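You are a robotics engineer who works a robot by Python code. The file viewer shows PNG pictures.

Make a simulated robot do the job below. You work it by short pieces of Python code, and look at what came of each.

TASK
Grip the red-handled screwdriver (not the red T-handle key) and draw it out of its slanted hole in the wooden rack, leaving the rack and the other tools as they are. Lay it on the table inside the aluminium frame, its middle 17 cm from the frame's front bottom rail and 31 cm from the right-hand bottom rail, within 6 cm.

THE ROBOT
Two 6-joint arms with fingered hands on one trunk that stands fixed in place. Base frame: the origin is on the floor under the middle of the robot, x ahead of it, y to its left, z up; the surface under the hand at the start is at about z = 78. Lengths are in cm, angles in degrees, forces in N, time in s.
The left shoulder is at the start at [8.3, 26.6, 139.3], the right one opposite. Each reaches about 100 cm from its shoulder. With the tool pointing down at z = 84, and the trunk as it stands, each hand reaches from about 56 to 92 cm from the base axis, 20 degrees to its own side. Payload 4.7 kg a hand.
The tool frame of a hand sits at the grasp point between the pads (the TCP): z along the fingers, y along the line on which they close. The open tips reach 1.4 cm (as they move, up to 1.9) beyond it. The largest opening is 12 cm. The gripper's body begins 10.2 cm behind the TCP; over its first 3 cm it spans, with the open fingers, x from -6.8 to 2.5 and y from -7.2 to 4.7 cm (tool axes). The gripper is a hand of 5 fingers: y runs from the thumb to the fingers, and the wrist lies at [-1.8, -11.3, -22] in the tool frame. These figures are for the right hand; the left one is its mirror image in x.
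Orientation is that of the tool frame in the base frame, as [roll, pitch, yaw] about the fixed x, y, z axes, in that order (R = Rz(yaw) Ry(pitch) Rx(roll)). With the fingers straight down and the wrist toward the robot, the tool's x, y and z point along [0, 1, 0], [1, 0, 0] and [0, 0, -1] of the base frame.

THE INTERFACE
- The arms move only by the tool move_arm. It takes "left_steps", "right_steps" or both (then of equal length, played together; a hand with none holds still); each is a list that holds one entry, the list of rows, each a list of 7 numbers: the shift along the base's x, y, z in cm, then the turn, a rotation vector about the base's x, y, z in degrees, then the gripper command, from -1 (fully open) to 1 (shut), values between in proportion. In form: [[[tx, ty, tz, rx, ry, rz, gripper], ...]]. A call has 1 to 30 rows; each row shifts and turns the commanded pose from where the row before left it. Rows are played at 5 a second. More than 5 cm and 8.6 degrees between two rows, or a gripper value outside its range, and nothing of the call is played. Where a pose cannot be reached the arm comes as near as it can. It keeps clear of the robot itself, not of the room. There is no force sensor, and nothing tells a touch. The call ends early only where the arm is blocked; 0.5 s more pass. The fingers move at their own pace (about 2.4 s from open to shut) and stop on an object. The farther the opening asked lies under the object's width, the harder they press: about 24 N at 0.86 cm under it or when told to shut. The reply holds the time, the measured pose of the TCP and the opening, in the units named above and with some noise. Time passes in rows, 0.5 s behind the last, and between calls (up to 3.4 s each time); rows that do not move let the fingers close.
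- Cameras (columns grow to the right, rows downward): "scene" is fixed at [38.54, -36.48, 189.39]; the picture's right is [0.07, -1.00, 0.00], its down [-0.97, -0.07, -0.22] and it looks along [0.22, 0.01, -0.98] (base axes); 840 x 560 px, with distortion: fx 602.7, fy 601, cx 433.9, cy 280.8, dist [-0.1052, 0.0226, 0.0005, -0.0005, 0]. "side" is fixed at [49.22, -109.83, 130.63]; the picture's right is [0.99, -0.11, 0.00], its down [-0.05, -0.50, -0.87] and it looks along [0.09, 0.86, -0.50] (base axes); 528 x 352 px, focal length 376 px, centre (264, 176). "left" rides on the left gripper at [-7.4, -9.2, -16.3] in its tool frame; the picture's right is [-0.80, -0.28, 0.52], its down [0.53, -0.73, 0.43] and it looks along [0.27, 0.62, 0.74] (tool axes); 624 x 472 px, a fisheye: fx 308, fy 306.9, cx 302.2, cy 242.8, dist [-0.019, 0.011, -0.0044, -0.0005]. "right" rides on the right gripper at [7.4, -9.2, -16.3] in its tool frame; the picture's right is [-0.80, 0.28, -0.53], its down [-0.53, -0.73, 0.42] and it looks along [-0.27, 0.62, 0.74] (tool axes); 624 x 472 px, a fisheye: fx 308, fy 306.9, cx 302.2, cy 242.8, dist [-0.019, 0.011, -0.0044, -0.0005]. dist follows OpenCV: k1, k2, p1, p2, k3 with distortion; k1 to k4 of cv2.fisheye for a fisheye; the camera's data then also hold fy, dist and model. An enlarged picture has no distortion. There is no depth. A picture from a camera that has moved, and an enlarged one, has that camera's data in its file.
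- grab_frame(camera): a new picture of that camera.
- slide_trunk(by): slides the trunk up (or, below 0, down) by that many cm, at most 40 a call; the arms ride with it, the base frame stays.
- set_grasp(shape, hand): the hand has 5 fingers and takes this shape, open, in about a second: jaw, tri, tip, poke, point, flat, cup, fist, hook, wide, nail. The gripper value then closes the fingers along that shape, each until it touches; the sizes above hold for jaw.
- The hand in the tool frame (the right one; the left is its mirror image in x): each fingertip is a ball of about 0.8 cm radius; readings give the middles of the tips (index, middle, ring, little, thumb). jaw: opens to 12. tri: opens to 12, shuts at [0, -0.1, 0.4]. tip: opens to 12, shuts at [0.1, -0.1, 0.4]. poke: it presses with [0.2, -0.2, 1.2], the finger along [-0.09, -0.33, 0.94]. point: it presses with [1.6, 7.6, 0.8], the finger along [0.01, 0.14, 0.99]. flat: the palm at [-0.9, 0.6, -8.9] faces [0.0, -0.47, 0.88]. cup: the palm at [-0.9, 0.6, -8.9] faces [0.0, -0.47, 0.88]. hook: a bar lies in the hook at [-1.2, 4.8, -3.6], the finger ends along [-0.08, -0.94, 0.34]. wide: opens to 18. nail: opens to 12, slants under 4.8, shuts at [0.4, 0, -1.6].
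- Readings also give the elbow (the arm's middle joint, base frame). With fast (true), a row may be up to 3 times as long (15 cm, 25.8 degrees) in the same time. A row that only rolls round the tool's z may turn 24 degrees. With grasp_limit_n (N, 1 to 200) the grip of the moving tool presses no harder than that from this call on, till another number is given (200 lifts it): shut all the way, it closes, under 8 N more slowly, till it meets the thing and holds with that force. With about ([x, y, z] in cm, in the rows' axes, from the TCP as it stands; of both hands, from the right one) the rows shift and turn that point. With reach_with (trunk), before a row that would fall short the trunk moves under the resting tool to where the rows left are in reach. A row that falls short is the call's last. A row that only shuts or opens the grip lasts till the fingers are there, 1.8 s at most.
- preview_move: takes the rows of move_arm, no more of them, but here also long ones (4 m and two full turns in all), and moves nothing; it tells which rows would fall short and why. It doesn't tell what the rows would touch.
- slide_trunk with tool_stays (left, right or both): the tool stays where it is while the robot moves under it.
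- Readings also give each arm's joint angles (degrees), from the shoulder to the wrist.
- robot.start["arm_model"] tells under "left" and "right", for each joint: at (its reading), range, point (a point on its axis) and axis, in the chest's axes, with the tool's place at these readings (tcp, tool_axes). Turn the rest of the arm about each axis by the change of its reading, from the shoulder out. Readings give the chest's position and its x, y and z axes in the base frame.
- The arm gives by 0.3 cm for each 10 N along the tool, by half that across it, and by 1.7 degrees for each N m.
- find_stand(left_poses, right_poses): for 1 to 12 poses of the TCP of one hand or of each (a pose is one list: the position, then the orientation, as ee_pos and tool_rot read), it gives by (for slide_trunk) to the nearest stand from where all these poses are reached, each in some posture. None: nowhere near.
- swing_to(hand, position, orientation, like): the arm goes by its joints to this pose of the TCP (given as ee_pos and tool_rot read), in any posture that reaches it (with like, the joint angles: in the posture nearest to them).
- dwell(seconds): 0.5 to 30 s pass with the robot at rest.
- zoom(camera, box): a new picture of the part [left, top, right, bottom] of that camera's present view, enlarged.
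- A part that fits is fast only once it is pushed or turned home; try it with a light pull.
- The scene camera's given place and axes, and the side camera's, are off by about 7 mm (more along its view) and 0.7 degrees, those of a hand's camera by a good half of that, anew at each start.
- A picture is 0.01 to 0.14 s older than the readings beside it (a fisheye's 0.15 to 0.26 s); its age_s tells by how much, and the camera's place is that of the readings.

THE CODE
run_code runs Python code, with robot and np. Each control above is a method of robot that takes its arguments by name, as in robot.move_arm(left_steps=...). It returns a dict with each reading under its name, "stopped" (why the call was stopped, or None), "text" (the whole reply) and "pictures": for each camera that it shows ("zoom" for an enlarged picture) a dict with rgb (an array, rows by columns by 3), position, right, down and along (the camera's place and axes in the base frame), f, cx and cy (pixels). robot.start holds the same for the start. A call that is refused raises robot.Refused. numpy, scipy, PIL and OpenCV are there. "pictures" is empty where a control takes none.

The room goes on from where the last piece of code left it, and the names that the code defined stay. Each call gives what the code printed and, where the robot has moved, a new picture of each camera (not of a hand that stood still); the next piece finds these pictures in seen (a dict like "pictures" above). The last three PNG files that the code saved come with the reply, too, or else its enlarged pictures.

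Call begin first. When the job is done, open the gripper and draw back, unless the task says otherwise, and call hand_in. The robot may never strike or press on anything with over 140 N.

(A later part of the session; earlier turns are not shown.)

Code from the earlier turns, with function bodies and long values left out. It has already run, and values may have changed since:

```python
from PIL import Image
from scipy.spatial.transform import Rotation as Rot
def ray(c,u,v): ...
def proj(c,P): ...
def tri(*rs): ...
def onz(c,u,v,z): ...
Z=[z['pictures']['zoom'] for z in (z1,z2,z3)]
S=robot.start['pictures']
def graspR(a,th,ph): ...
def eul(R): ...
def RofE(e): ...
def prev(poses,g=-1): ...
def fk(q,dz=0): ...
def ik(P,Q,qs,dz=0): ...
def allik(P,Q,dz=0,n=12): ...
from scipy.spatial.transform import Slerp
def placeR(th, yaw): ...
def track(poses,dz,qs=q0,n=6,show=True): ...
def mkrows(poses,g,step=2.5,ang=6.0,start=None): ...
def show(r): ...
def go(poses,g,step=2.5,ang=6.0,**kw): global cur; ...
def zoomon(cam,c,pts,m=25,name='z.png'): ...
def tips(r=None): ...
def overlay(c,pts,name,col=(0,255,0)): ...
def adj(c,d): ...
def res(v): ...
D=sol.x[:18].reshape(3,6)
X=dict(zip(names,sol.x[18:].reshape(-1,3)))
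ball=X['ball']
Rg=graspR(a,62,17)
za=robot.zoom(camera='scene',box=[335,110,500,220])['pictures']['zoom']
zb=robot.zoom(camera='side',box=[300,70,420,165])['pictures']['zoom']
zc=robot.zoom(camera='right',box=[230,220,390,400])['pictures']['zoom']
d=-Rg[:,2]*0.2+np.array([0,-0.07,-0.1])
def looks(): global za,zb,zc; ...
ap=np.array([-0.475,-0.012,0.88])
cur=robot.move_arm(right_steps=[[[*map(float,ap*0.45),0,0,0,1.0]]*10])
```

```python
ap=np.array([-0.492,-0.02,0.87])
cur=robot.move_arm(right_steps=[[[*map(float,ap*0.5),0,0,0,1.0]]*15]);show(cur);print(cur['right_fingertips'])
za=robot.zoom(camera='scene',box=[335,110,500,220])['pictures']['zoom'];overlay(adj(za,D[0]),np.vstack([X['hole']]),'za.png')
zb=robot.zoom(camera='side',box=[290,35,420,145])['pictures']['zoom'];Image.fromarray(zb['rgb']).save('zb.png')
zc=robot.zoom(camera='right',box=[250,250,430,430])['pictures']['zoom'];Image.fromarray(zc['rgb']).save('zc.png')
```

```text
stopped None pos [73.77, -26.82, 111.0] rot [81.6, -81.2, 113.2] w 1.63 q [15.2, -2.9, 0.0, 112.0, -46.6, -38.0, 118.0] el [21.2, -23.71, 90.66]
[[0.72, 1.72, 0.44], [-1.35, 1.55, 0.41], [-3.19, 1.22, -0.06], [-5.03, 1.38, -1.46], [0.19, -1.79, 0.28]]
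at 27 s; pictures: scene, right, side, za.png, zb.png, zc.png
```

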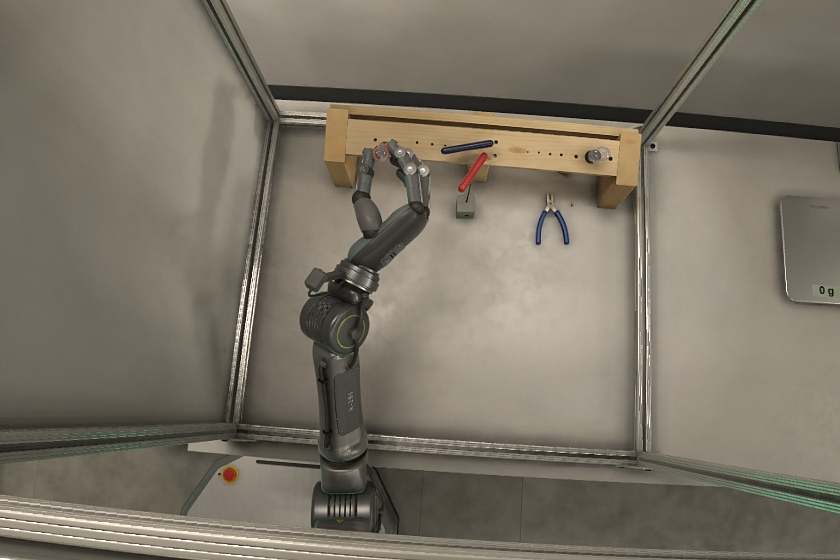

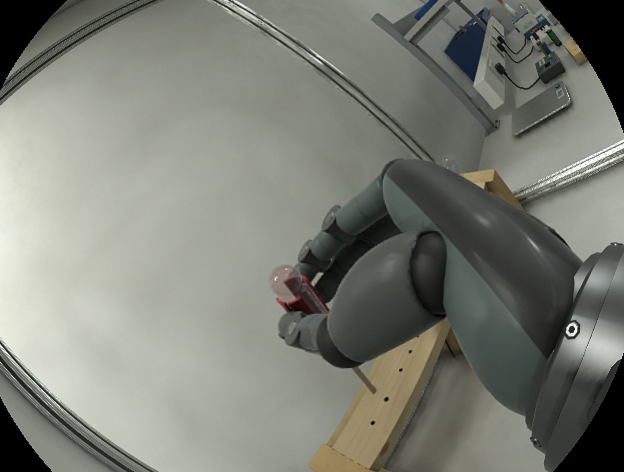

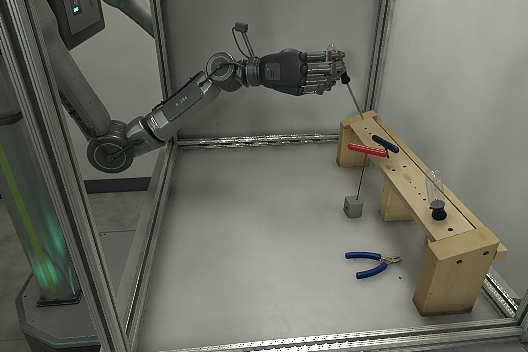

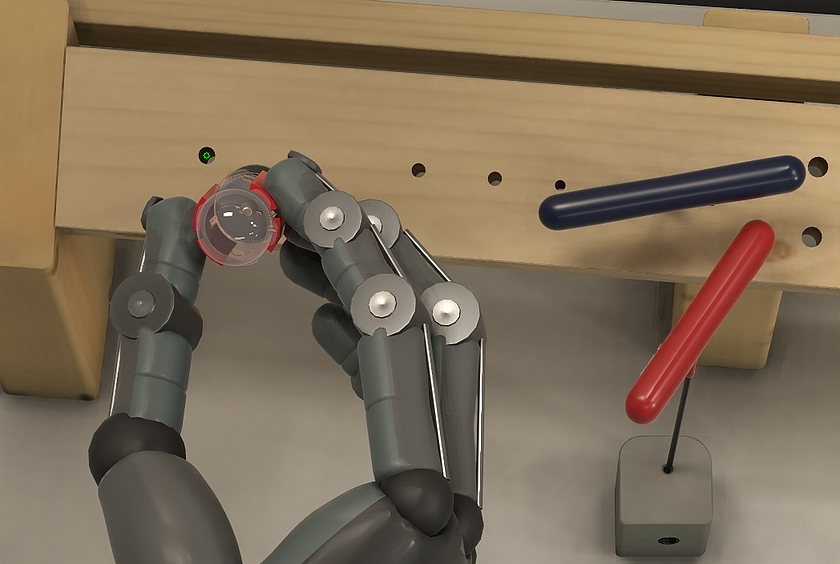

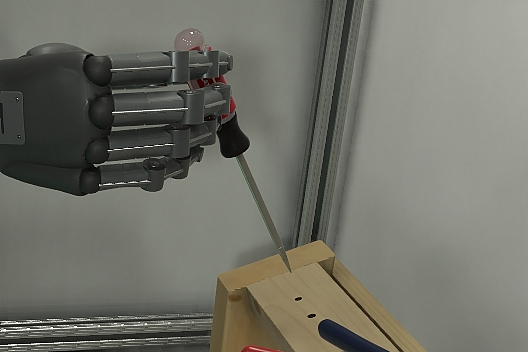

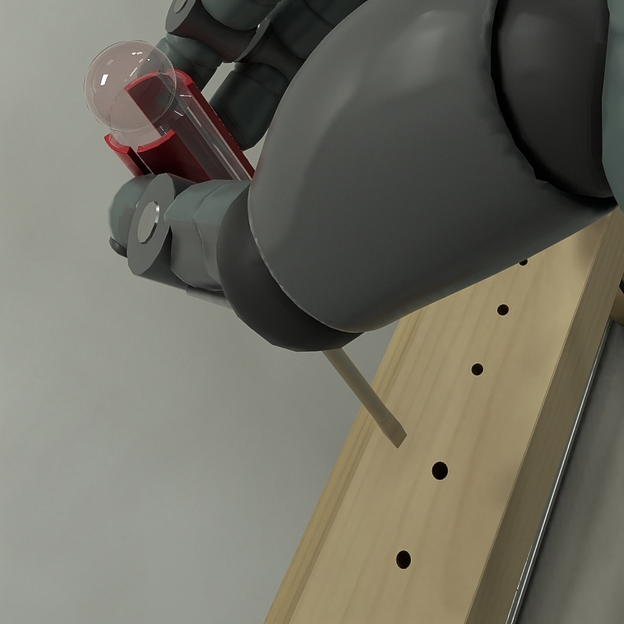

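```python
dm,e1=tri(ray(adj(za,D[0]),234,226),ray(adj(zb,D[1]),190,43),ray(adj(zc,D[2]),129,86))
tp,e2=tri(ray(adj(zb,D[1]),291,272),ray(adj(zc,D[2]),402,442))
print(dm,e1,tp,e2,np.linalg.norm(dm-tp))
P=np.array(cur['right_ee_pos']);R=RofE(cur['right_tool_rot'])
dmT=R.T@(dm-P);tpT=R.T@(tp-P);aT=(dmT-tpT)/np.linalg.norm(dmT-tpT);print(dmT,tpT,aT)
# rails with the corrected scene camera
zr=robot.zoom(camera='scene',box=[560,370,700,490])['pictures']['zoom'];Image.fromarray(zr['rgb']).save('zr.png')
def layR(yaw,pitch=0,roll=0):
    n=np.array([0,0,1.])-aT*aT[2];n/=np.linalg.norm(n)
    A=np.stack([aT,n,np.cross(aT,n)],1)
    av=np.array([np.cos(np.radians(yaw)),np.sin(np.radians(yaw)),0]);dn=np.array([0,0,-1.])
    av,dn=av*np.cos(np.radians(pitch))-dn*np.sin(np.radians(pitch)),dn*np.cos(np.radians(pitch))+av*np.sin(np.radians(pitch))
    B=np.stack([av,dn,np.cross(av,dn)],1)
    return Rot.from_rotvec(av*np.radians(roll)).as_matrix()@B@A.T
midT=(dmT+aT*1.15+tpT)/2
for yaw in [105,120]:
    RL=layR(yaw,3);PL=np.array([50.8,-42.8,78.9])-RL@midT
    W=[(P+[-3,-1,4],R),(np.array([64,-33,115.]),Slerp([0,1],Rot.from_matrix([R,RL]))(0.2).as_matrix()),(np.array([58,-38,106.]),Slerp([0,1],Rot.from_matrix([R,RL]))(0.7).as_matrix()),(PL+[2,0,14],RL),(PL,RL)]
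    print(yaw,PL,np.degrees(Rot.from_matrix(RL@R.T).magnitude()))
    qs=track(W,-8,np.array(cur['right_joint angles']),n=4)
    for q in qs:
        p,T_,pts=fk(q,-8);print('     tip',(p+T_@tpT).round(0),'cam',(p+T_@[7.4,-9.2,-16.3]).round(0),q.round(0))
    print(prev(W,1)['text'])
```

```text
[ 72.719 -26.809 113.032] [0.13, 0.08, 0.12] [ 82.527 -25.906  95.682] [0.03, 0.03] 19.950963297134624
[ 2.073  0.033 -0.967] [-15.537  -0.995   8.353] [ 0.883  0.052 -0.467]
105 [ 49.047 -35.918  79.385] 132.72025244107527
    [ 71. -28. 115.] [ 15.  -2.   0. 120. -39. -44. 110.] err 0.0 el [ 21. -25.  90.] wr [ 47. -23. 111.]
    [ 64. -33. 115.] [ 10.  22.   0. 135. -10. -60.  87.] err 0.0 el [ 18. -42.  92.] wr [ 39. -33. 116.]
    [ 58. -38. 106.] [ 12.  46.   0. 136.  27. -80.  38.] err 0.0 el [ 18. -57. 103.] wr [ 39. -40. 122.]
    [ 51. -36.  93.] [   8.   18.    0.  136.    6. -102.  -17.] err 0.0 el [ 17. -40.  91.] wr [ 38. -32. 114.]
    [ 49. -36.  79.] [ -6.   9.   0. 122.  -0. -76. -24.] err 0.0 el [  6. -34.  89.] wr [ 36. -32. 100.]
     tip [ 81. -26.  97.] cam [ 54. -21. 118.] [ 15.  -3.   0. 114. -45. -39. 116.]
     tip [ 81. -26.  98.] cam [ 54. -22. 119.] [ 15.  -2.   0. 116. -43. -41. 114.]
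     tip [ 80. -27.  99.] cam [ 53. -22. 120.] [ 15.  -2.   0. 118. -41. -43. 112.]
     tip [ 80. -27. 100.] cam [ 52. -22. 121.] [ 15.  -2.   0. 120. -39. -44. 110.]
     tip [ 77. -29.  99.] cam [ 51. -24. 121.] [ 14.   3.   0. 125. -31. -48. 101.]
     tip [ 74. -32.  99.] cam [ 49. -25. 122.] [ 12.   9.   0. 129. -23. -52.  95.]
     tip [ 72. -34.  99.] cam [ 48. -27. 122.] [ 11.  15.   0. 132. -16. -56.  90.]
     tip [ 69. -37.  99.] cam [ 46. -28. 123.] [ 10.  22.   0. 135. -10. -60.  87.]
     tip [ 66. -41.  97.] cam [ 45. -29. 122.] [  9.  32.   0. 137.   2. -64.  77.]
     tip [ 63. -46.  96.] cam [ 45. -30. 121.] [  9.  40.   0. 137.  12. -67.  66.]
     tip [ 61. -50.  96.] cam [ 44. -31. 120.] [ 10.  45.   0. 136.  21. -72.  53.]
     tip [ 60. -53.  97.] cam [ 43. -31. 118.] [ 12.  46.   0. 136.  27. -80.  38.]
     tip [ 58. -54.  96.] cam [ 42. -30. 115.] [ 11.  41.   0. 136.  26. -87.  26.]
     tip [ 57. -54.  95.] cam [ 41. -28. 112.] [ 11.  34.   0. 137.  21. -94.  13.]
     tip [ 56. -53.  94.] cam [ 40. -27. 109.] [ 10.  26.   0. 137.  15. -99.  -1.]
     tip [ 56. -53.  92.] cam [ 38. -26. 105.] [   8.   18.    0.  136.    6. -102.  -17.]
     tip [ 55. -53.  89.] cam [ 38. -26. 102.] [  4.  15.   0. 133.   4. -96. -19.]
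     tip [ 55. -53.  85.] cam [ 37. -26.  98.] [  0.  13.   0. 130.   2. -89. -21.]
     tip [ 54. -53.  82.] cam [ 37. -26.  95.] [ -3.  11.   0. 126.   1. -82. -23.]
     tip [ 54. -53.  78.] cam [ 36. -26.  91.] [ -6.   9.   0. 122.  -0. -76. -24.]
every row is in reach
right fingertips at the last pose, as now bent (base frame): [[50.4, -35.0, 78.8], [50.9, -36.8, 79.7], [51.1, -38.3, 80.9], [51.6, -39.2, 83.0], [47.3, -36.6, 79.3]]
120 [ 47.325 -36.606  79.385] 138.73698037883045
    [ 71. -28. 115.] [ 15.  -2.   0. 120. -39. -44. 110.] err 0.0 el [ 21. -25.  90.] wr [ 47. -23. 111.]
    [ 64. -33. 115.] [  8.  23.   0. 134.  -9. -54.  87.] err 0.0 el [ 17. -43.  93.] wr [ 39. -34. 115.]
    [ 58. -38. 106.] [  8.  53.   0. 133.  36. -64.  31.] err 0.0 el [ 15. -60. 106.] wr [ 39. -44. 121.]
    [ 49. -37.  93.] [  4.  29.   0. 137.  24. -94. -19.] err 0.0 el [ 13. -47.  94.] wr [ 36. -36. 114.]
    [ 47. -37.  79.] [ -9.  17.   0. 124.  16. -71. -34.] err 0.0 el [  3. -39.  90.] wr [ 34. -36. 100.]
     tip [ 81. -26.  97.] cam [ 54. -21. 118.] [ 15.  -3.   0. 114. -45. -39. 116.]
     tip [ 81. -26.  98.] cam [ 54. -22. 119.] [ 15.  -2.   0. 116. -43. -41. 114.]
     tip [ 80. -27.  99.] cam [ 53. -22. 120.] [ 15.  -2.   0. 118. -41. -43. 112.]
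     tip [ 80. -27. 100.] cam [ 52. -22. 121.] [ 15.  -2.   0. 120. -39. -44. 110.]
     tip [ 77. -29.  99.] cam [ 51. -24. 121.] [ 13.   3.   0. 124. -31. -47. 101.]
     tip [ 75. -32.  99.] cam [ 49. -25. 121.] [ 12.   9.   0. 128. -23. -49.  95.]
     tip [ 72. -34.  99.] cam [ 47. -27. 122.] [ 10.  16.   0. 131. -15. -52.  90.]
     tip [ 70. -37.  99.] cam [ 46. -29. 122.] [  8.  23.   0. 134.  -9. -54.  87.]
     tip [ 68. -41.  97.] cam [ 44. -30. 121.] [  6.  35.   0. 135.   4. -54.  76.]
     tip [ 66. -46.  97.] cam [ 43. -32. 120.] [  5.  44.   0. 134.  16. -54.  63.]
     tip [ 64. -49.  97.] cam [ 42. -33. 118.] [  6.  50.   0. 134.  27. -57.  48.]
     tip [ 63. -53.  98.] cam [ 42. -34. 117.] [  8.  53.   0. 133.  36. -64.  31.]
     tip [ 62. -53.  96.] cam [ 40. -33. 114.] [  7.  49.   0. 134.  36. -71.  20.]
     tip [ 60. -53.  95.] cam [ 38. -32. 111.] [  6.  44.   0. 136.  34. -79.   8.]
     tip [ 59. -53.  94.] cam [ 36. -31. 108.] [  5.  37.   0. 137.  30. -87.  -5.]
     tip [ 58. -52.  92.] cam [ 34. -30. 105.] [  4.  29.   0. 137.  24. -94. -19.]
     tip [ 58. -52.  89.] cam [ 34. -30. 102.] [ -0.  26.   0. 135.  21. -89. -23.]
     tip [ 57. -52.  85.] cam [ 33. -30.  98.] [ -4.  23.   0. 132.  18. -83. -27.]
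     tip [ 57. -52.  82.] cam [ 33. -30.  95.] [ -7.  20.   0. 128.  17. -77. -31.]
     tip [ 56. -52.  78.] cam [ 32. -30.  91.] [ -9.  17.   0. 124.  16. -71. -34.]
every row is in reach
right fingertips at the last pose, as now bent (base frame): [[48.4, -35.4, 78.8], [49.4, -37.0, 79.7], [49.9, -38.4, 80.9], [50.6, -39.1, 83.0], [45.8, -37.7, 79.3]]
at 27 s; pictures: scene, side, zr.png
```

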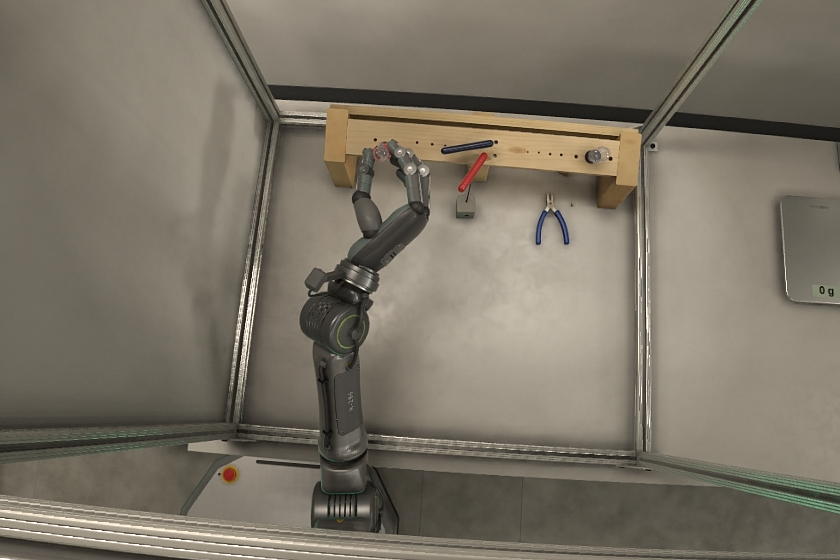

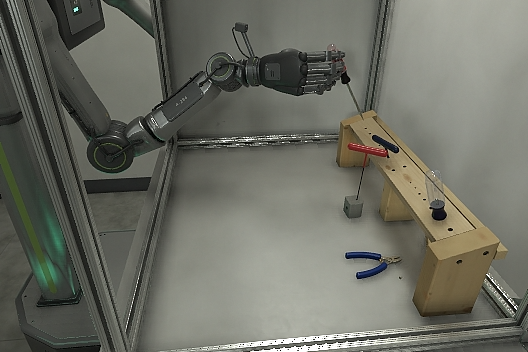

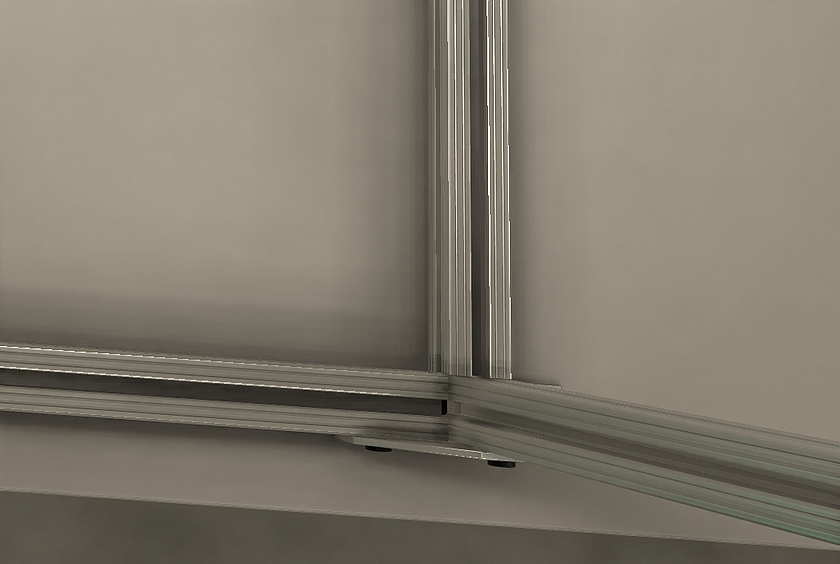

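```python
zrc=adj(zr,D[0])
for n,(u,v,z) in dict(front_in0=(0,342,81),front_in1=(440,370,81),front_out=(0,411,81),right_in_bottom0=(428,0,78),right_in_bottom1=(428,360,78),right_in_top=(447,180,81),right_out_top=(511,180,81)).items(): print(n,onz(zrc,u,v,z))
RL=layR(105,3);PL=np.array([50.8,-42.8,78.9])-RL@midT
sl=Slerp([0,1],Rot.from_matrix([R,RL]))
W=[(P+[-3,0,4],R),(np.array([66,-29,115.5]),sl(0.05).as_matrix()),(np.array([62,-33,113.]),sl(0.22).as_matrix()),(np.array([58,-38,105.]),sl(0.7).as_matrix()),(PL+[2,0,12],RL)]
print(prev(W,1)['text'])
go(W,1,step=1.2,ang=3.5);print(cur['right_fingertips'])
```

```text
front_in0 [ 33.844 -56.036  81.   ]
front_in1 [ 34.023 -73.309  81.   ]
front_out [ 31.241 -56.125  81.   ]
right_in_bottom0 [ 48.689 -73.836  78.   ]
right_in_bottom1 [ 34.255 -73.842  78.   ]
right_in_top [ 41.349 -73.592  81.   ]
right_out_top [ 41.533 -76.139  81.   ]
every row is in reach
right fingertips at the last pose, as now bent (base frame): [[52.4, -35.0, 90.8], [52.9, -36.8, 91.7], [53.1, -38.3, 92.9], [53.6, -39.2, 95.0], [49.3, -36.6, 91.3]]
stopped None pos [59.2, -36.43, 107.65] rot [148.7, -20.3, 83.1] w 1.66 q [7.5, 43.5, 0.0, 137.5, 18.7, -69.8, 55.5] el [15.45, -55.99, 100.89]
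stopped None pos [51.12, -35.82, 91.57] rot [-178.3, 24.4, 108.8] w 1.61 q [6.1, 16.6, 0.0, 134.6, 4.8, -99.3, -17.7] el [15.05, -38.61, 90.9]
[[0.77, 1.61, 0.44], [-1.36, 1.55, 0.43], [-3.19, 1.22, -0.06], [-5.03, 1.38, -1.46], [-0.01, -1.87, 0.32]]
at 39 s; pictures: scene, right, side
```

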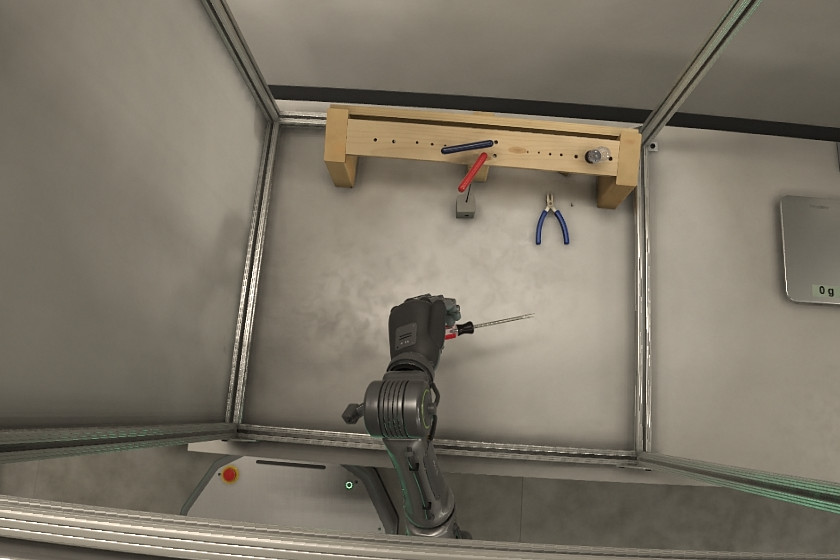

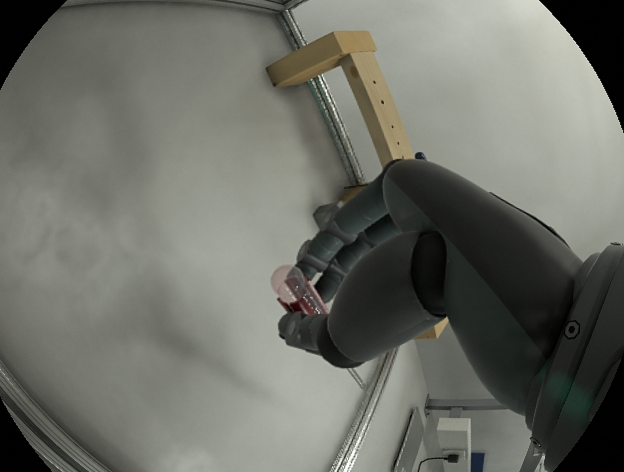

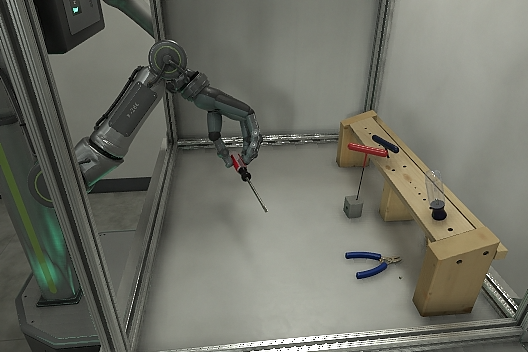

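```python
za=robot.zoom(camera='scene',box=[410,270,560,370])['pictures']['zoom'];Image.fromarray(za['rgb']).save('za.png')
zb=robot.zoom(camera='side',box=[190,125,310,225])['pictures']['zoom'];Image.fromarray(zb['rgb']).save('zb.png')
zc=robot.zoom(camera='right',box=[240,245,400,405])['pictures']['zoom'];Image.fromarray(zc['rgb']).save('zc.png')
P=np.array(cur['right_ee_pos']);R=RofE(cur['right_tool_rot'])
for z,k in [(za,0),(zb,1),(zc,2)]: print(proj(adj(z,D[k]),[P+R@dmT,P+R@tpT]))
```

```text
[[ 51.545 372.96 ]
 [703.082 253.276]]
[[209.94  105.089]
 [322.954 286.887]]
[[184.58  110.104]
 [515.582 554.03 ]]
at 39 s; pictures: za.png, zb.png, zc.png
```

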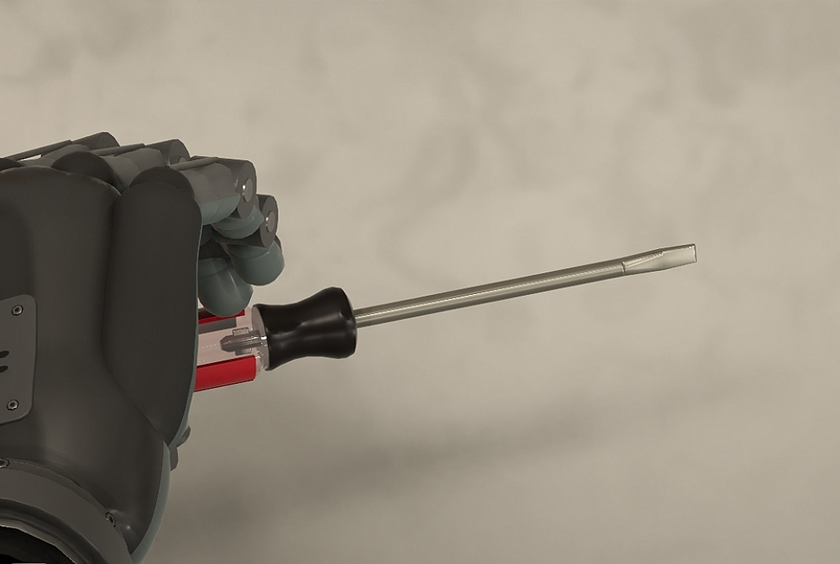

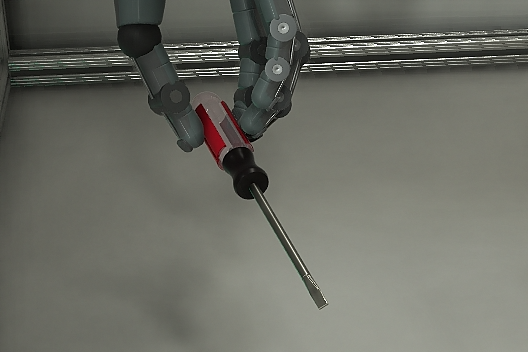

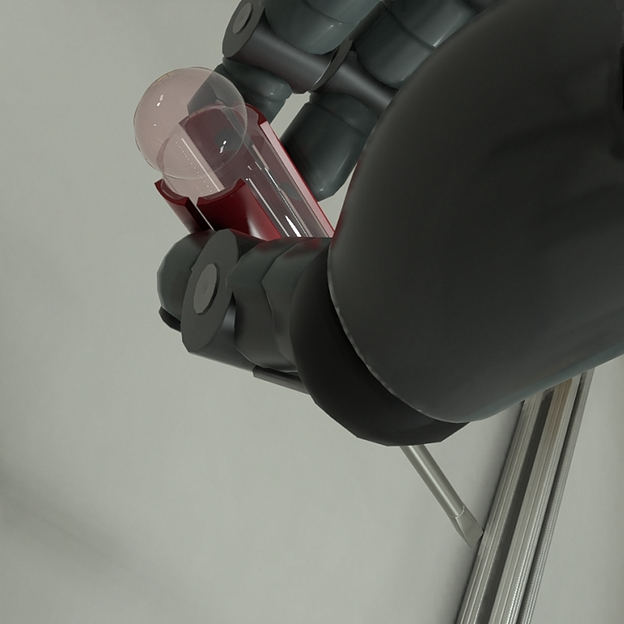

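```python
A_,B_,C_=adj(za,D[0]),adj(zb,D[1]),adj(zc,D[2])
tp,e1=tri(ray(A_,695,253),ray(B_,323,306),ray(C_,477,541))
dm,e2=tri(ray(B_,208,104),ray(C_,191,123))
jn,e3=tri(ray(A_,356,319),ray(B_,254,189))
print(tp,e1,dm,e2,jn,e3,np.linalg.norm(dm-tp),np.linalg.norm(jn-tp))
for p in (dm,jn):
    d=p-tp;d/=np.linalg.norm(d);print(d,np.degrees(np.arcsin(d[2])))
print('tips',tips(),'TCP',P)
p1=robot.zoom(camera='scene',box=[520,180,600,255])['pictures']['zoom'];Image.fromarray(p1['rgb']).save('p1.png')
p2=robot.zoom(camera='side',box=[335,235,415,290])['pictures']['zoom'];Image.fromarray(p2['rgb']).save('p2.png')
p3=robot.zoom(camera='right',box=[250,30,340,110])['pictures']['zoom'];overlay(adj(p3,D[2]),[X['foot']],'p3.png')
```

```text
[ 55.735 -52.819  89.181] [0.08, 0.11, 0.03] [ 50.303 -33.816  91.757] [0.02, 0.02] [ 52.759 -42.561  90.492] [0.09, 0.09] 19.931378114132407 10.761137048705708
[-0.273  0.953  0.129] 7.426749082411994
[-0.277  0.953  0.122] 6.997858809495251
tips [[ 52.47  -34.832  90.808]
 [ 53.037 -36.683  91.699]
 [ 53.209 -38.167  92.909]
 [ 53.754 -39.143  94.94 ]
 [ 49.38  -36.537  91.333]] TCP [ 51.12 -35.82  91.57]
at 39 s; pictures: p1.png, p2.png, p3.png
```

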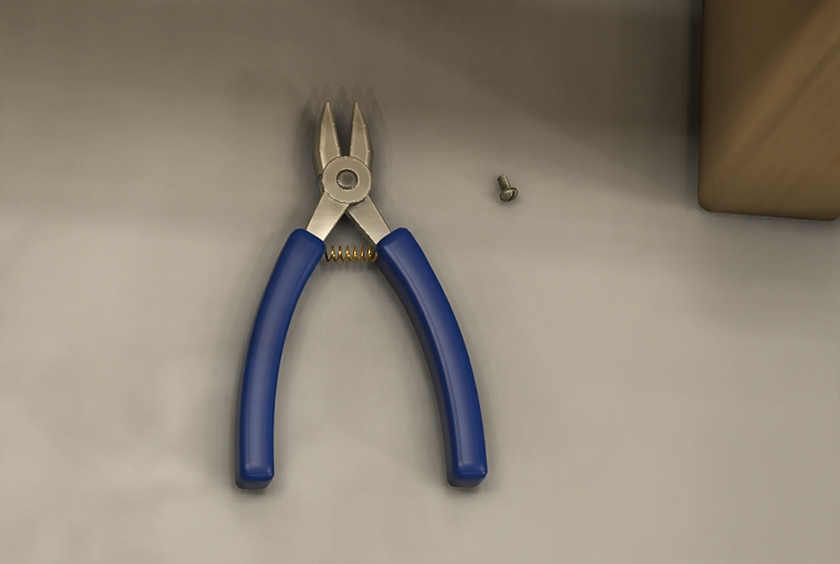

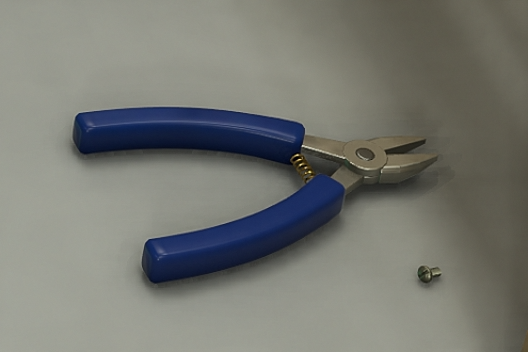

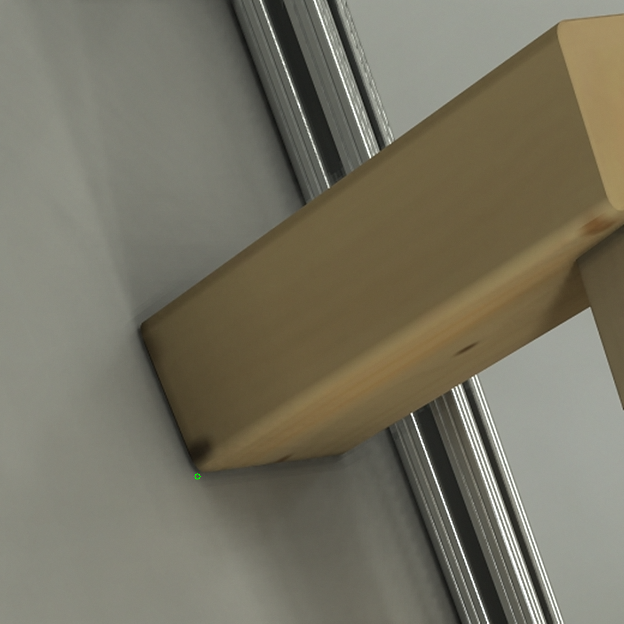

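```python
print('screw',tri(ray(adj(p1,D[0]),507,193),ray(adj(p2,D[1]),425,274)))
print('pivot',tri(ray(adj(p1,D[0]),346,179),ray(adj(p2,D[1]),365,154)))
print('foot',tri(ray(adj(Z[0],D[0]),240,499),ray(adj(p3,D[2]),199,469)))
dmT=R.T@(dm-P);tpT=R.T@(tp-P);aT=(dmT-tpT)/np.linalg.norm(dmT-tpT);midT=(dmT+aT*1.15+tpT)/2
print(dmT,tpT,aT)
for roll in [-5,0,5]:
    RL=layR(105,3,roll);print(roll,(np.array(cur['right_fingertips'])@RL.T)[:,2],(RL@dmT)[2],(RL@tpT)[2])
sc=[abs((lambda z:z[0]-z[4]+0.2)((np.array(cur['right_fingertips'])@layR(105,3,r).T)[:,2])) for r in range(-10,11)]
roll=list(range(-10,11))[int(np.argmin(sc))];print('roll',roll)
RL=layR(105,3,roll);MID=np.array([50.7,-43.3,78.9]);PL=MID-RL@midT;print(PL)
go([(PL+[0,0,7],RL),(PL+[0,0,1.8],RL)],1,step=0.7,ang=2);print(cur['right_fingertips'],tips())
def looks2():
    global za,zb,zc
    P=np.array(cur['right_ee_pos']);R=RofE(cur['right_tool_rot'])
    za=robot.zoom(camera='scene',box=[400,280,550,380])['pictures']['zoom'];Image.fromarray(za['rgb']).save('za.png')
    zb=robot.zoom(camera='side',box=[195,175,305,265])['pictures']['zoom'];Image.fromarray(zb['rgb']).save('zb.png')
    zc=robot.zoom(camera='right',box=[240,245,400,405])['pictures']['zoom'];Image.fromarray(zc['rgb']).save('zc.png')
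    for z,k in [(za,0),(zb,1),(zc,2)]: print(proj(adj(z,D[k]),[P+R@dmT,P+R@tpT]).ravel())
looks2()
```

```text
screw (array([ 80.09 , -61.234,  78.205]), [0.01, 0.01])
pivot (array([ 79.922, -56.845,  78.879]), [0.01, 0.01])
foot (array([ 80.592, -18.013,  78.379]), [0.06, 0.06])
[ 1.89  -0.159 -1.058] [-15.022  -0.829   9.467] [ 0.849  0.034 -0.528]
-5 [-0.647  0.388  1.679  3.802 -0.401] -0.0021833774949884567 -1.0453111103377866
0 [-0.788  0.25   1.568  3.679 -0.24 ] 0.01779666235599388 -1.0253310704868053
5 [-0.922  0.109  1.445  3.527 -0.076] 0.03850051463829571 -1.0046272182045024
roll -6
[ 49.047 -36.271  79.398]
stopped None pos [48.92, -36.35, 81.22] rot [174.4, 29.3, 104.3] w 1.71 q [-9.5, 7.2, 0.0, 125.9, -4.7, -67.8, -24.5] el [3.09, -31.91, 88.38]
[[0.62, 1.68, 0.39], [-1.36, 1.55, 0.43], [-3.19, 1.22, -0.06], [-5.03, 1.38, -1.46], [0.16, -1.9, 0.33]] [[ 50.471 -35.51   80.721]
 [ 50.782 -37.239  81.644]
 [ 50.756 -38.662  82.937]
 [ 51.004 -39.544  85.066]
 [ 47.147 -36.918  80.694]]
[129.461 428.658 724.132 313.362]
[172.427  80.308 285.7   298.76 ]
[183.536 123.131 469.612 542.046]
at 43 s; pictures: scene, right, side, za.png, zb.png, zc.png
```

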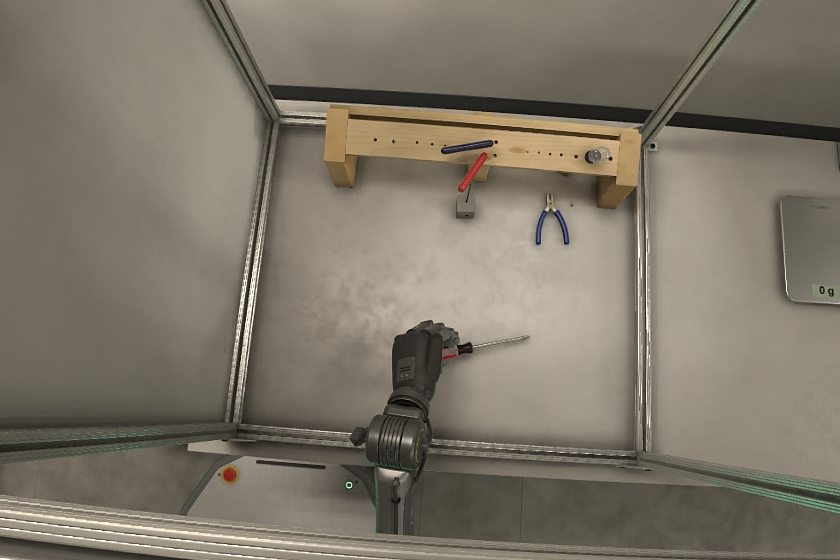

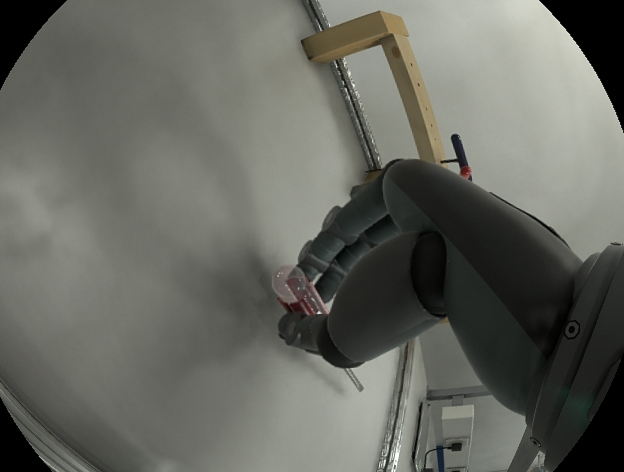

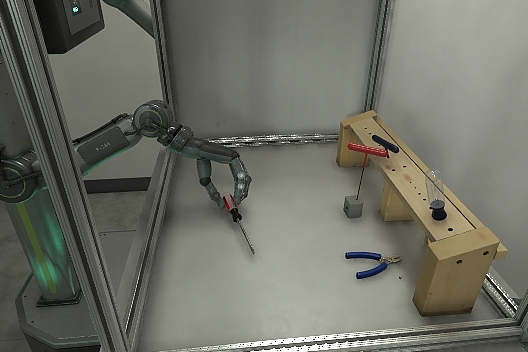

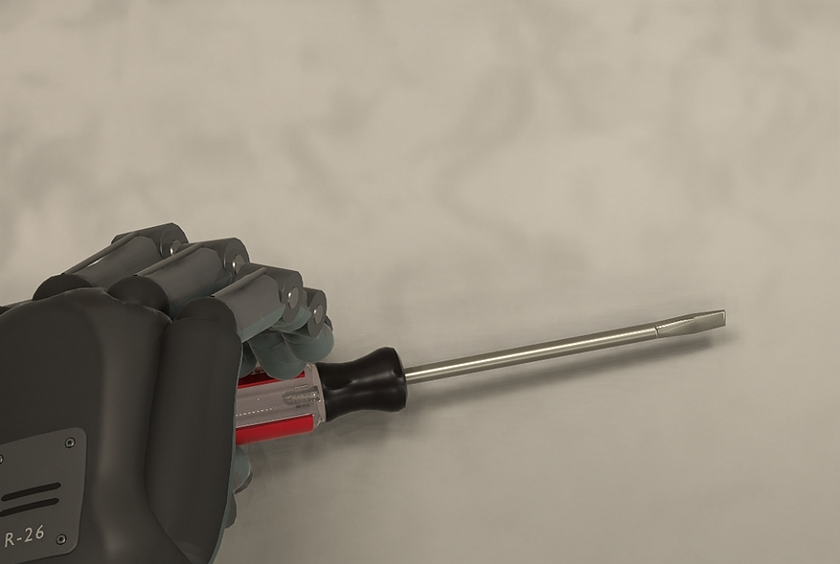

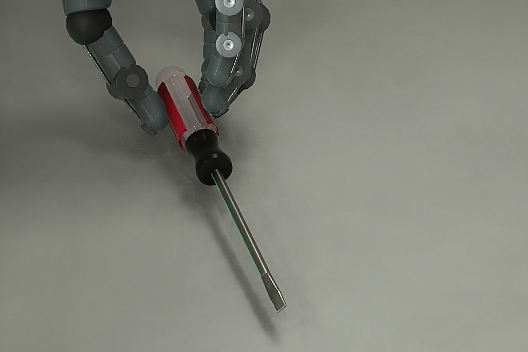

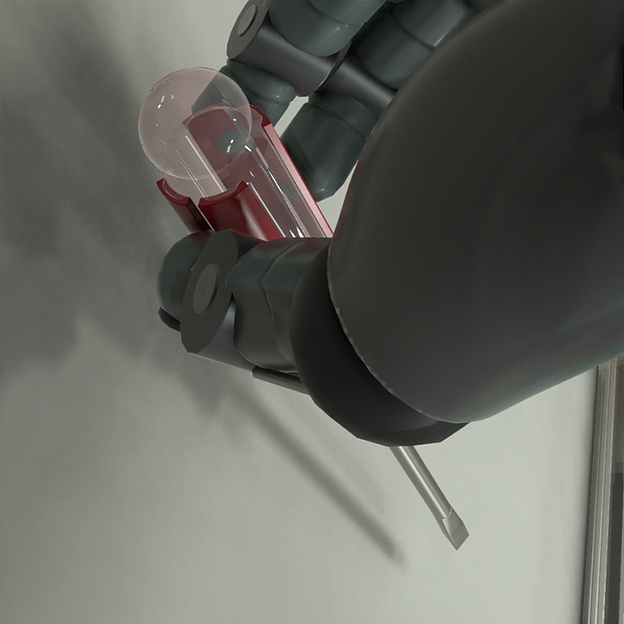

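```python
cur=robot.move_arm(right_steps=[[[0.02,0,-0.25,0,0,0,1.0]]*5+[[0,0,-0.13,0,0,0,1.0]]*4]);show(cur);print(cur['right_fingertips'],tips())
looks2()
```

```text
stopped None pos [49.08, -36.27, 79.55] rot [174.3, 29.3, 104.3] w 1.71 q [-10.0, 6.6, 0.0, 123.4, -5.2, -64.7, -24.6] el [2.24, -31.4, 88.64]
[[0.66, 1.6, 0.31], [-1.14, 1.65, 0.38], [-3.19, 1.22, -0.06], [-5.03, 1.38, -1.46], [0.06, -1.89, 0.38]] [[ 50.529 -35.382  79.097]
 [ 50.979 -36.92   79.921]
 [ 50.916 -38.582  81.269]
 [ 51.161 -39.463  83.398]
 [ 47.35  -36.943  79.027]]
[128.024 428.223 713.747 314.11 ]
[176.239 102.201 289.241 322.394]
[185.363 125.396 470.111 544.53 ]
at 45 s; pictures: scene, right, side, za.png, zb.png, zc.png
```

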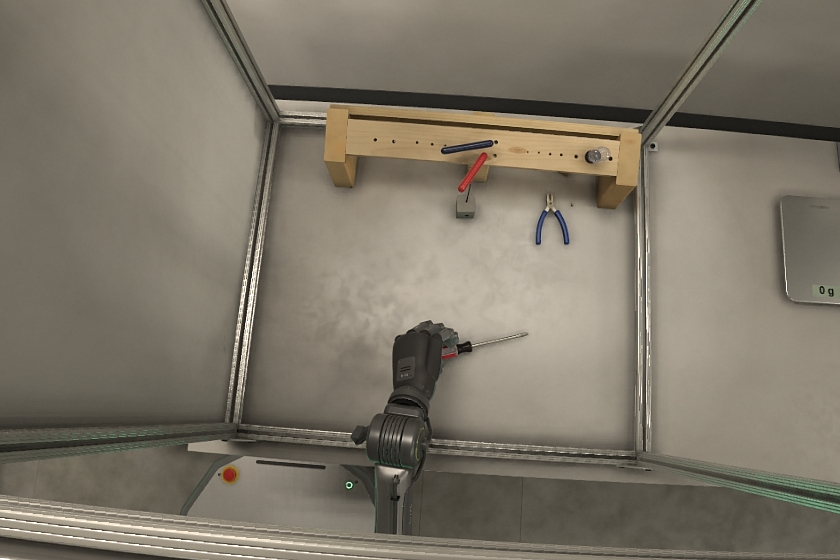

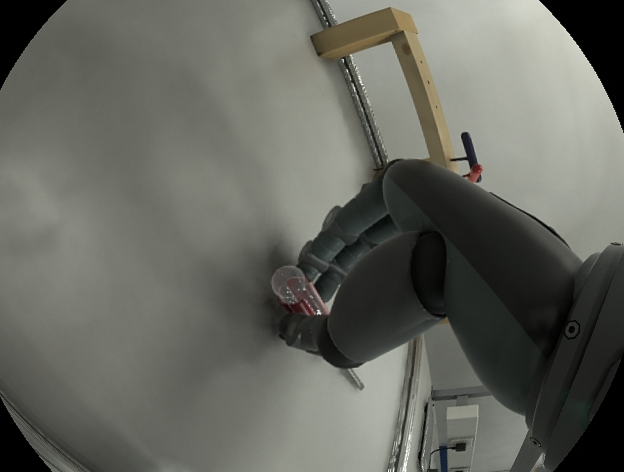

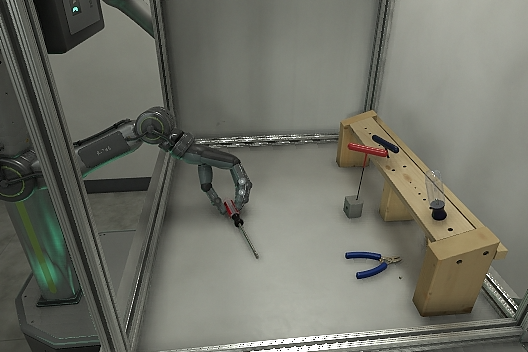

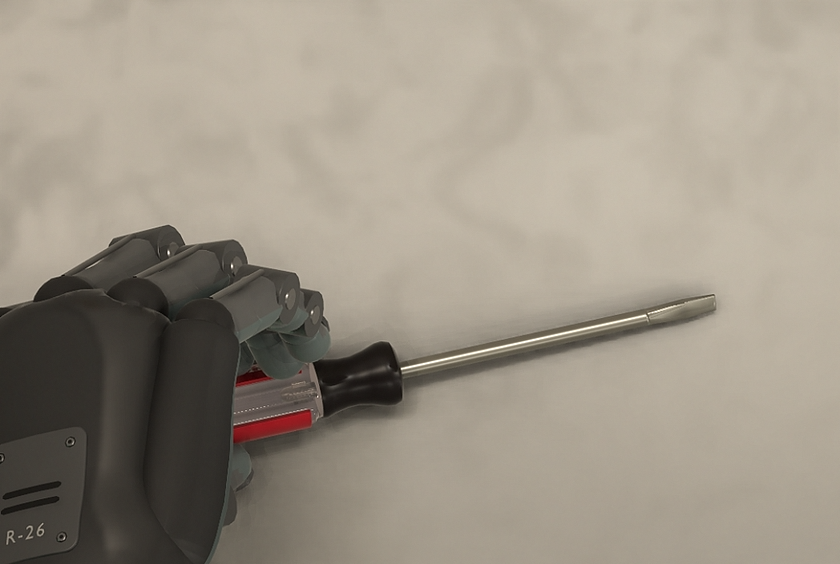

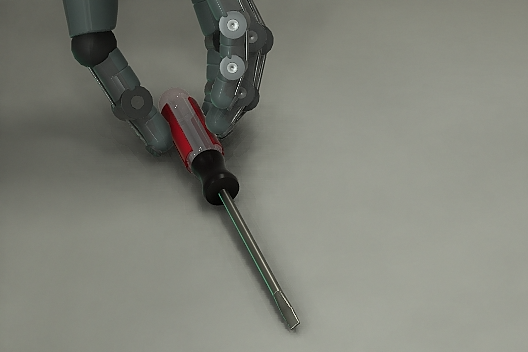

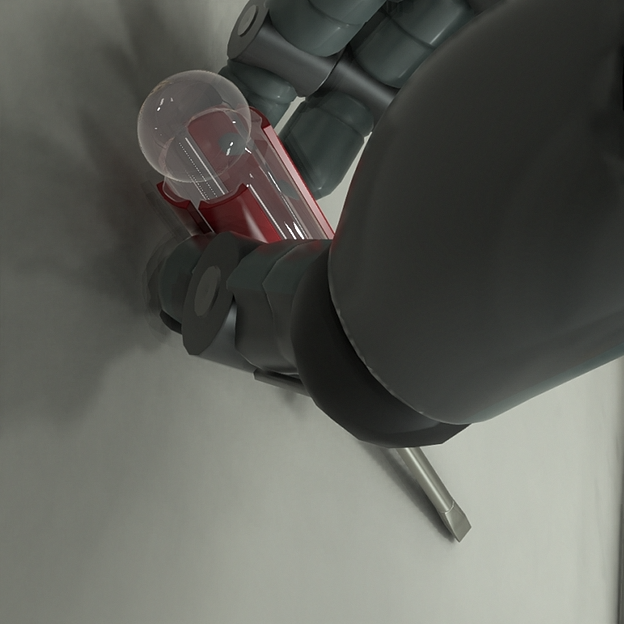

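```python
cur=robot.move_arm(right_steps=[[[0,0,0,0,0,0,g] for g in (0.74,0.7,0.66,0.62,0.58,0.54)]]);show(cur)
cur=robot.move_arm(right_steps=[[[0,0,0.06,0,0,0,g] for g in (0.5,0.45,0.4,0.35,0.3,0.25)]]);show(cur);print(tips())
looks2()
```

```text
stopped None pos [49.26, -36.23, 79.61] rot [174.2, 29.3, 104.3] w 2.79 q [-10.0, 6.6, 0.0, 123.2, -5.1, -64.4, -24.6] el [2.52, -31.36, 88.52]
stopped None pos [49.34, -36.46, 79.79] rot [174.5, 29.4, 104.5] w 4.59 q [-9.9, 6.7, 0.0, 123.6, -5.1, -65.2, -24.7] el [2.74, -31.9, 88.55]
[[ 52.191 -35.156  79.338]
 [ 52.715 -36.809  80.278]
 [ 53.133 -38.395  81.583]
 [ 53.409 -39.071  83.824]
 [ 46.132 -37.617  79.248]]
[134.351 420.171 720.89  304.912]
[180.328 100.51  295.186 320.479]
[192.186 123.38  473.014 538.337]
at 50 s; pictures: scene, right, side, za.png, zb.png, zc.png
```

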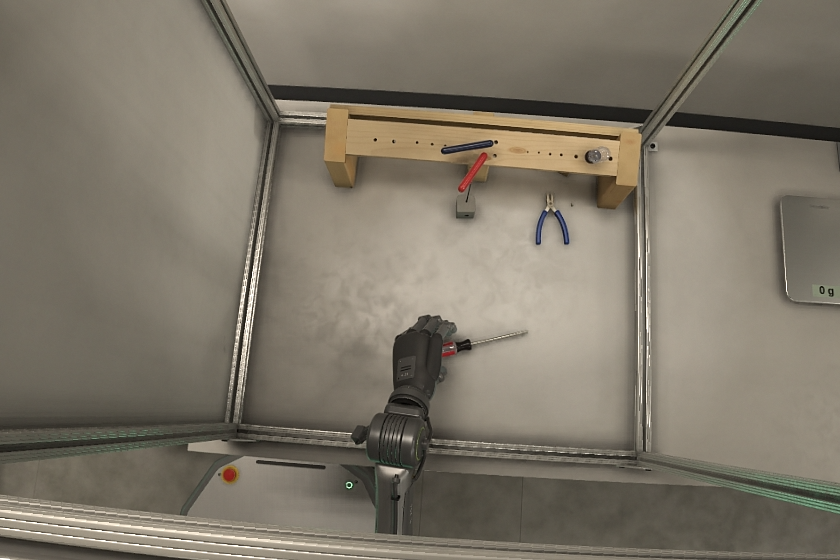

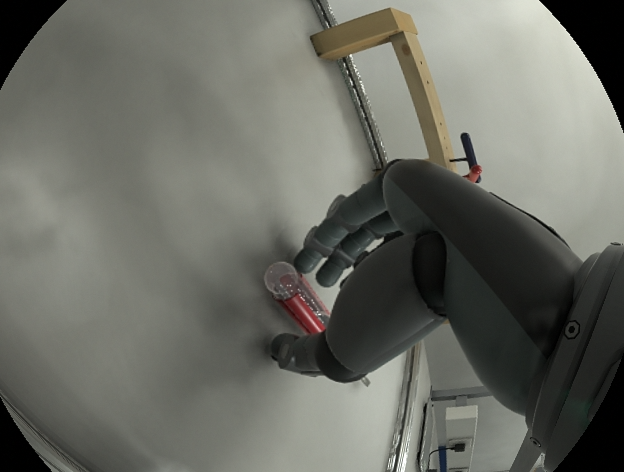

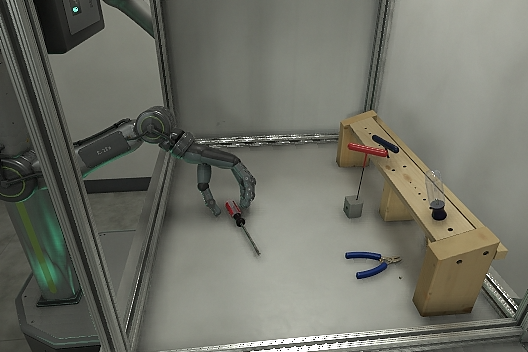

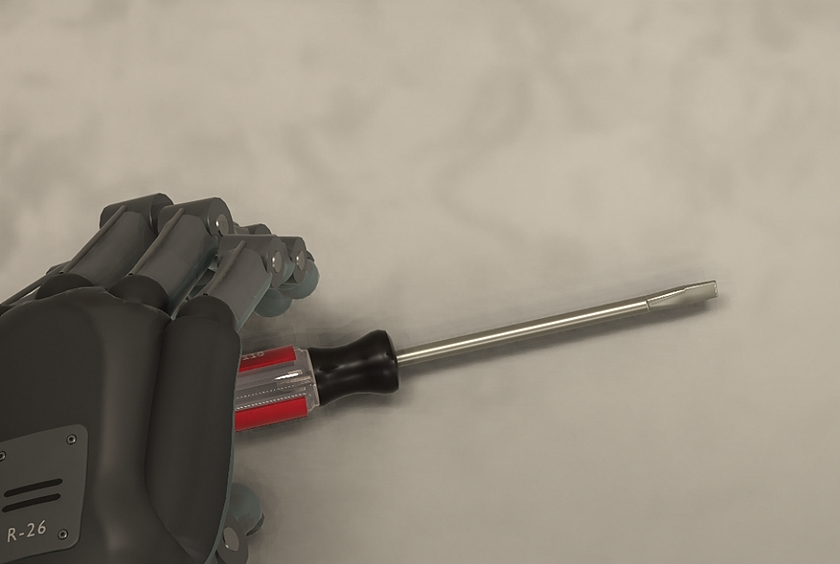

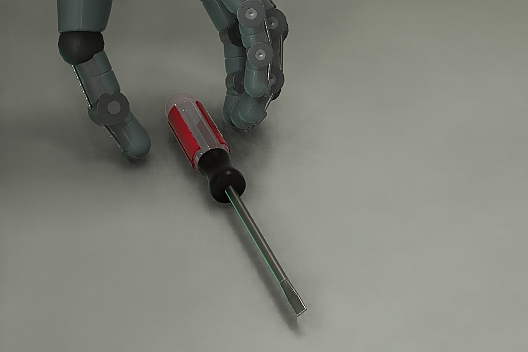

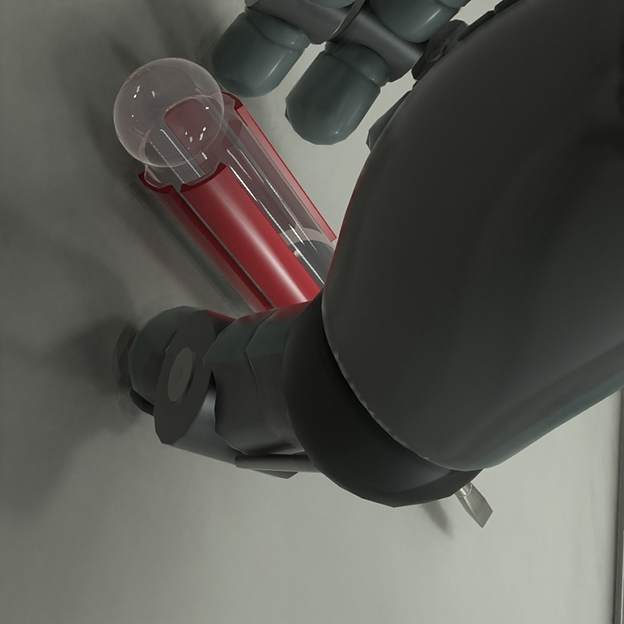

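```python
P=np.array(cur['right_ee_pos']);R=RofE(cur['right_tool_rot'])
go([(P+[0,0,6],R)],0.2,step=0.8)
Rh=RofE([-179.9,0,90])
go([(P+[4,3,14],R),(np.array([58,-24,104.]),Slerp([0,1],Rot.from_matrix([R,Rh]))(0.6).as_matrix())],-1,step=1.5,ang=4)
e1=robot.zoom(camera='scene',box=[400,290,550,390])['pictures']['zoom']
cur=robot.dwell(seconds=4)
e2=robot.zoom(camera='scene',box=[400,290,550,390])['pictures']['zoom'];Image.fromarray(e2['rgb']).save('za.png')
e3=robot.zoom(camera='side',box=[195,180,305,270])['pictures']['zoom'];Image.fromarray(e3['rgb']).save('zb.png')
now=robot.grab_frame(camera='scene')['pictures']['scene']
cmp=np.vstack([S['scene']['rgb'][90:260,300:660],now['rgb'][90:260,300:660]])
Image.fromarray(cmp).resize((900,850)).save('cmp.png')
print(np.abs(e1['rgb'].astype(int)-e2['rgb']).mean())
```

```text
stopped None pos [49.06, -36.52, 85.71] rot [174.3, 29.2, 104.3] w 4.66 q [-6.5, 9.4, 0.0, 132.0, -3.6, -76.9, -23.3] el [5.22, -33.89, 88.71]
PREVIEW: right hand would fall short: row 15, 16, 17 (row 15: joint 5 at its end (1 is at the shoulder); short by 0.8 cm and 1.0 degrees; the last pose is in reach with the trunk moved by 5.0 cm; with reach_with the robot looks for a place from which the rows are in reach)
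right fingertips at the last pose, as now bent (base frame): [[61.2, -22.9, 103.5], [61.4, -24.8, 103.9], [61.7, -26.7, 104.7], [61.9, -28.1, 106.6], [54.8, -24.2, 103.5]]
1.0642048013058651
at 56 s; pictures: scene, right, side, za.png, zb.png, cmp.png
```

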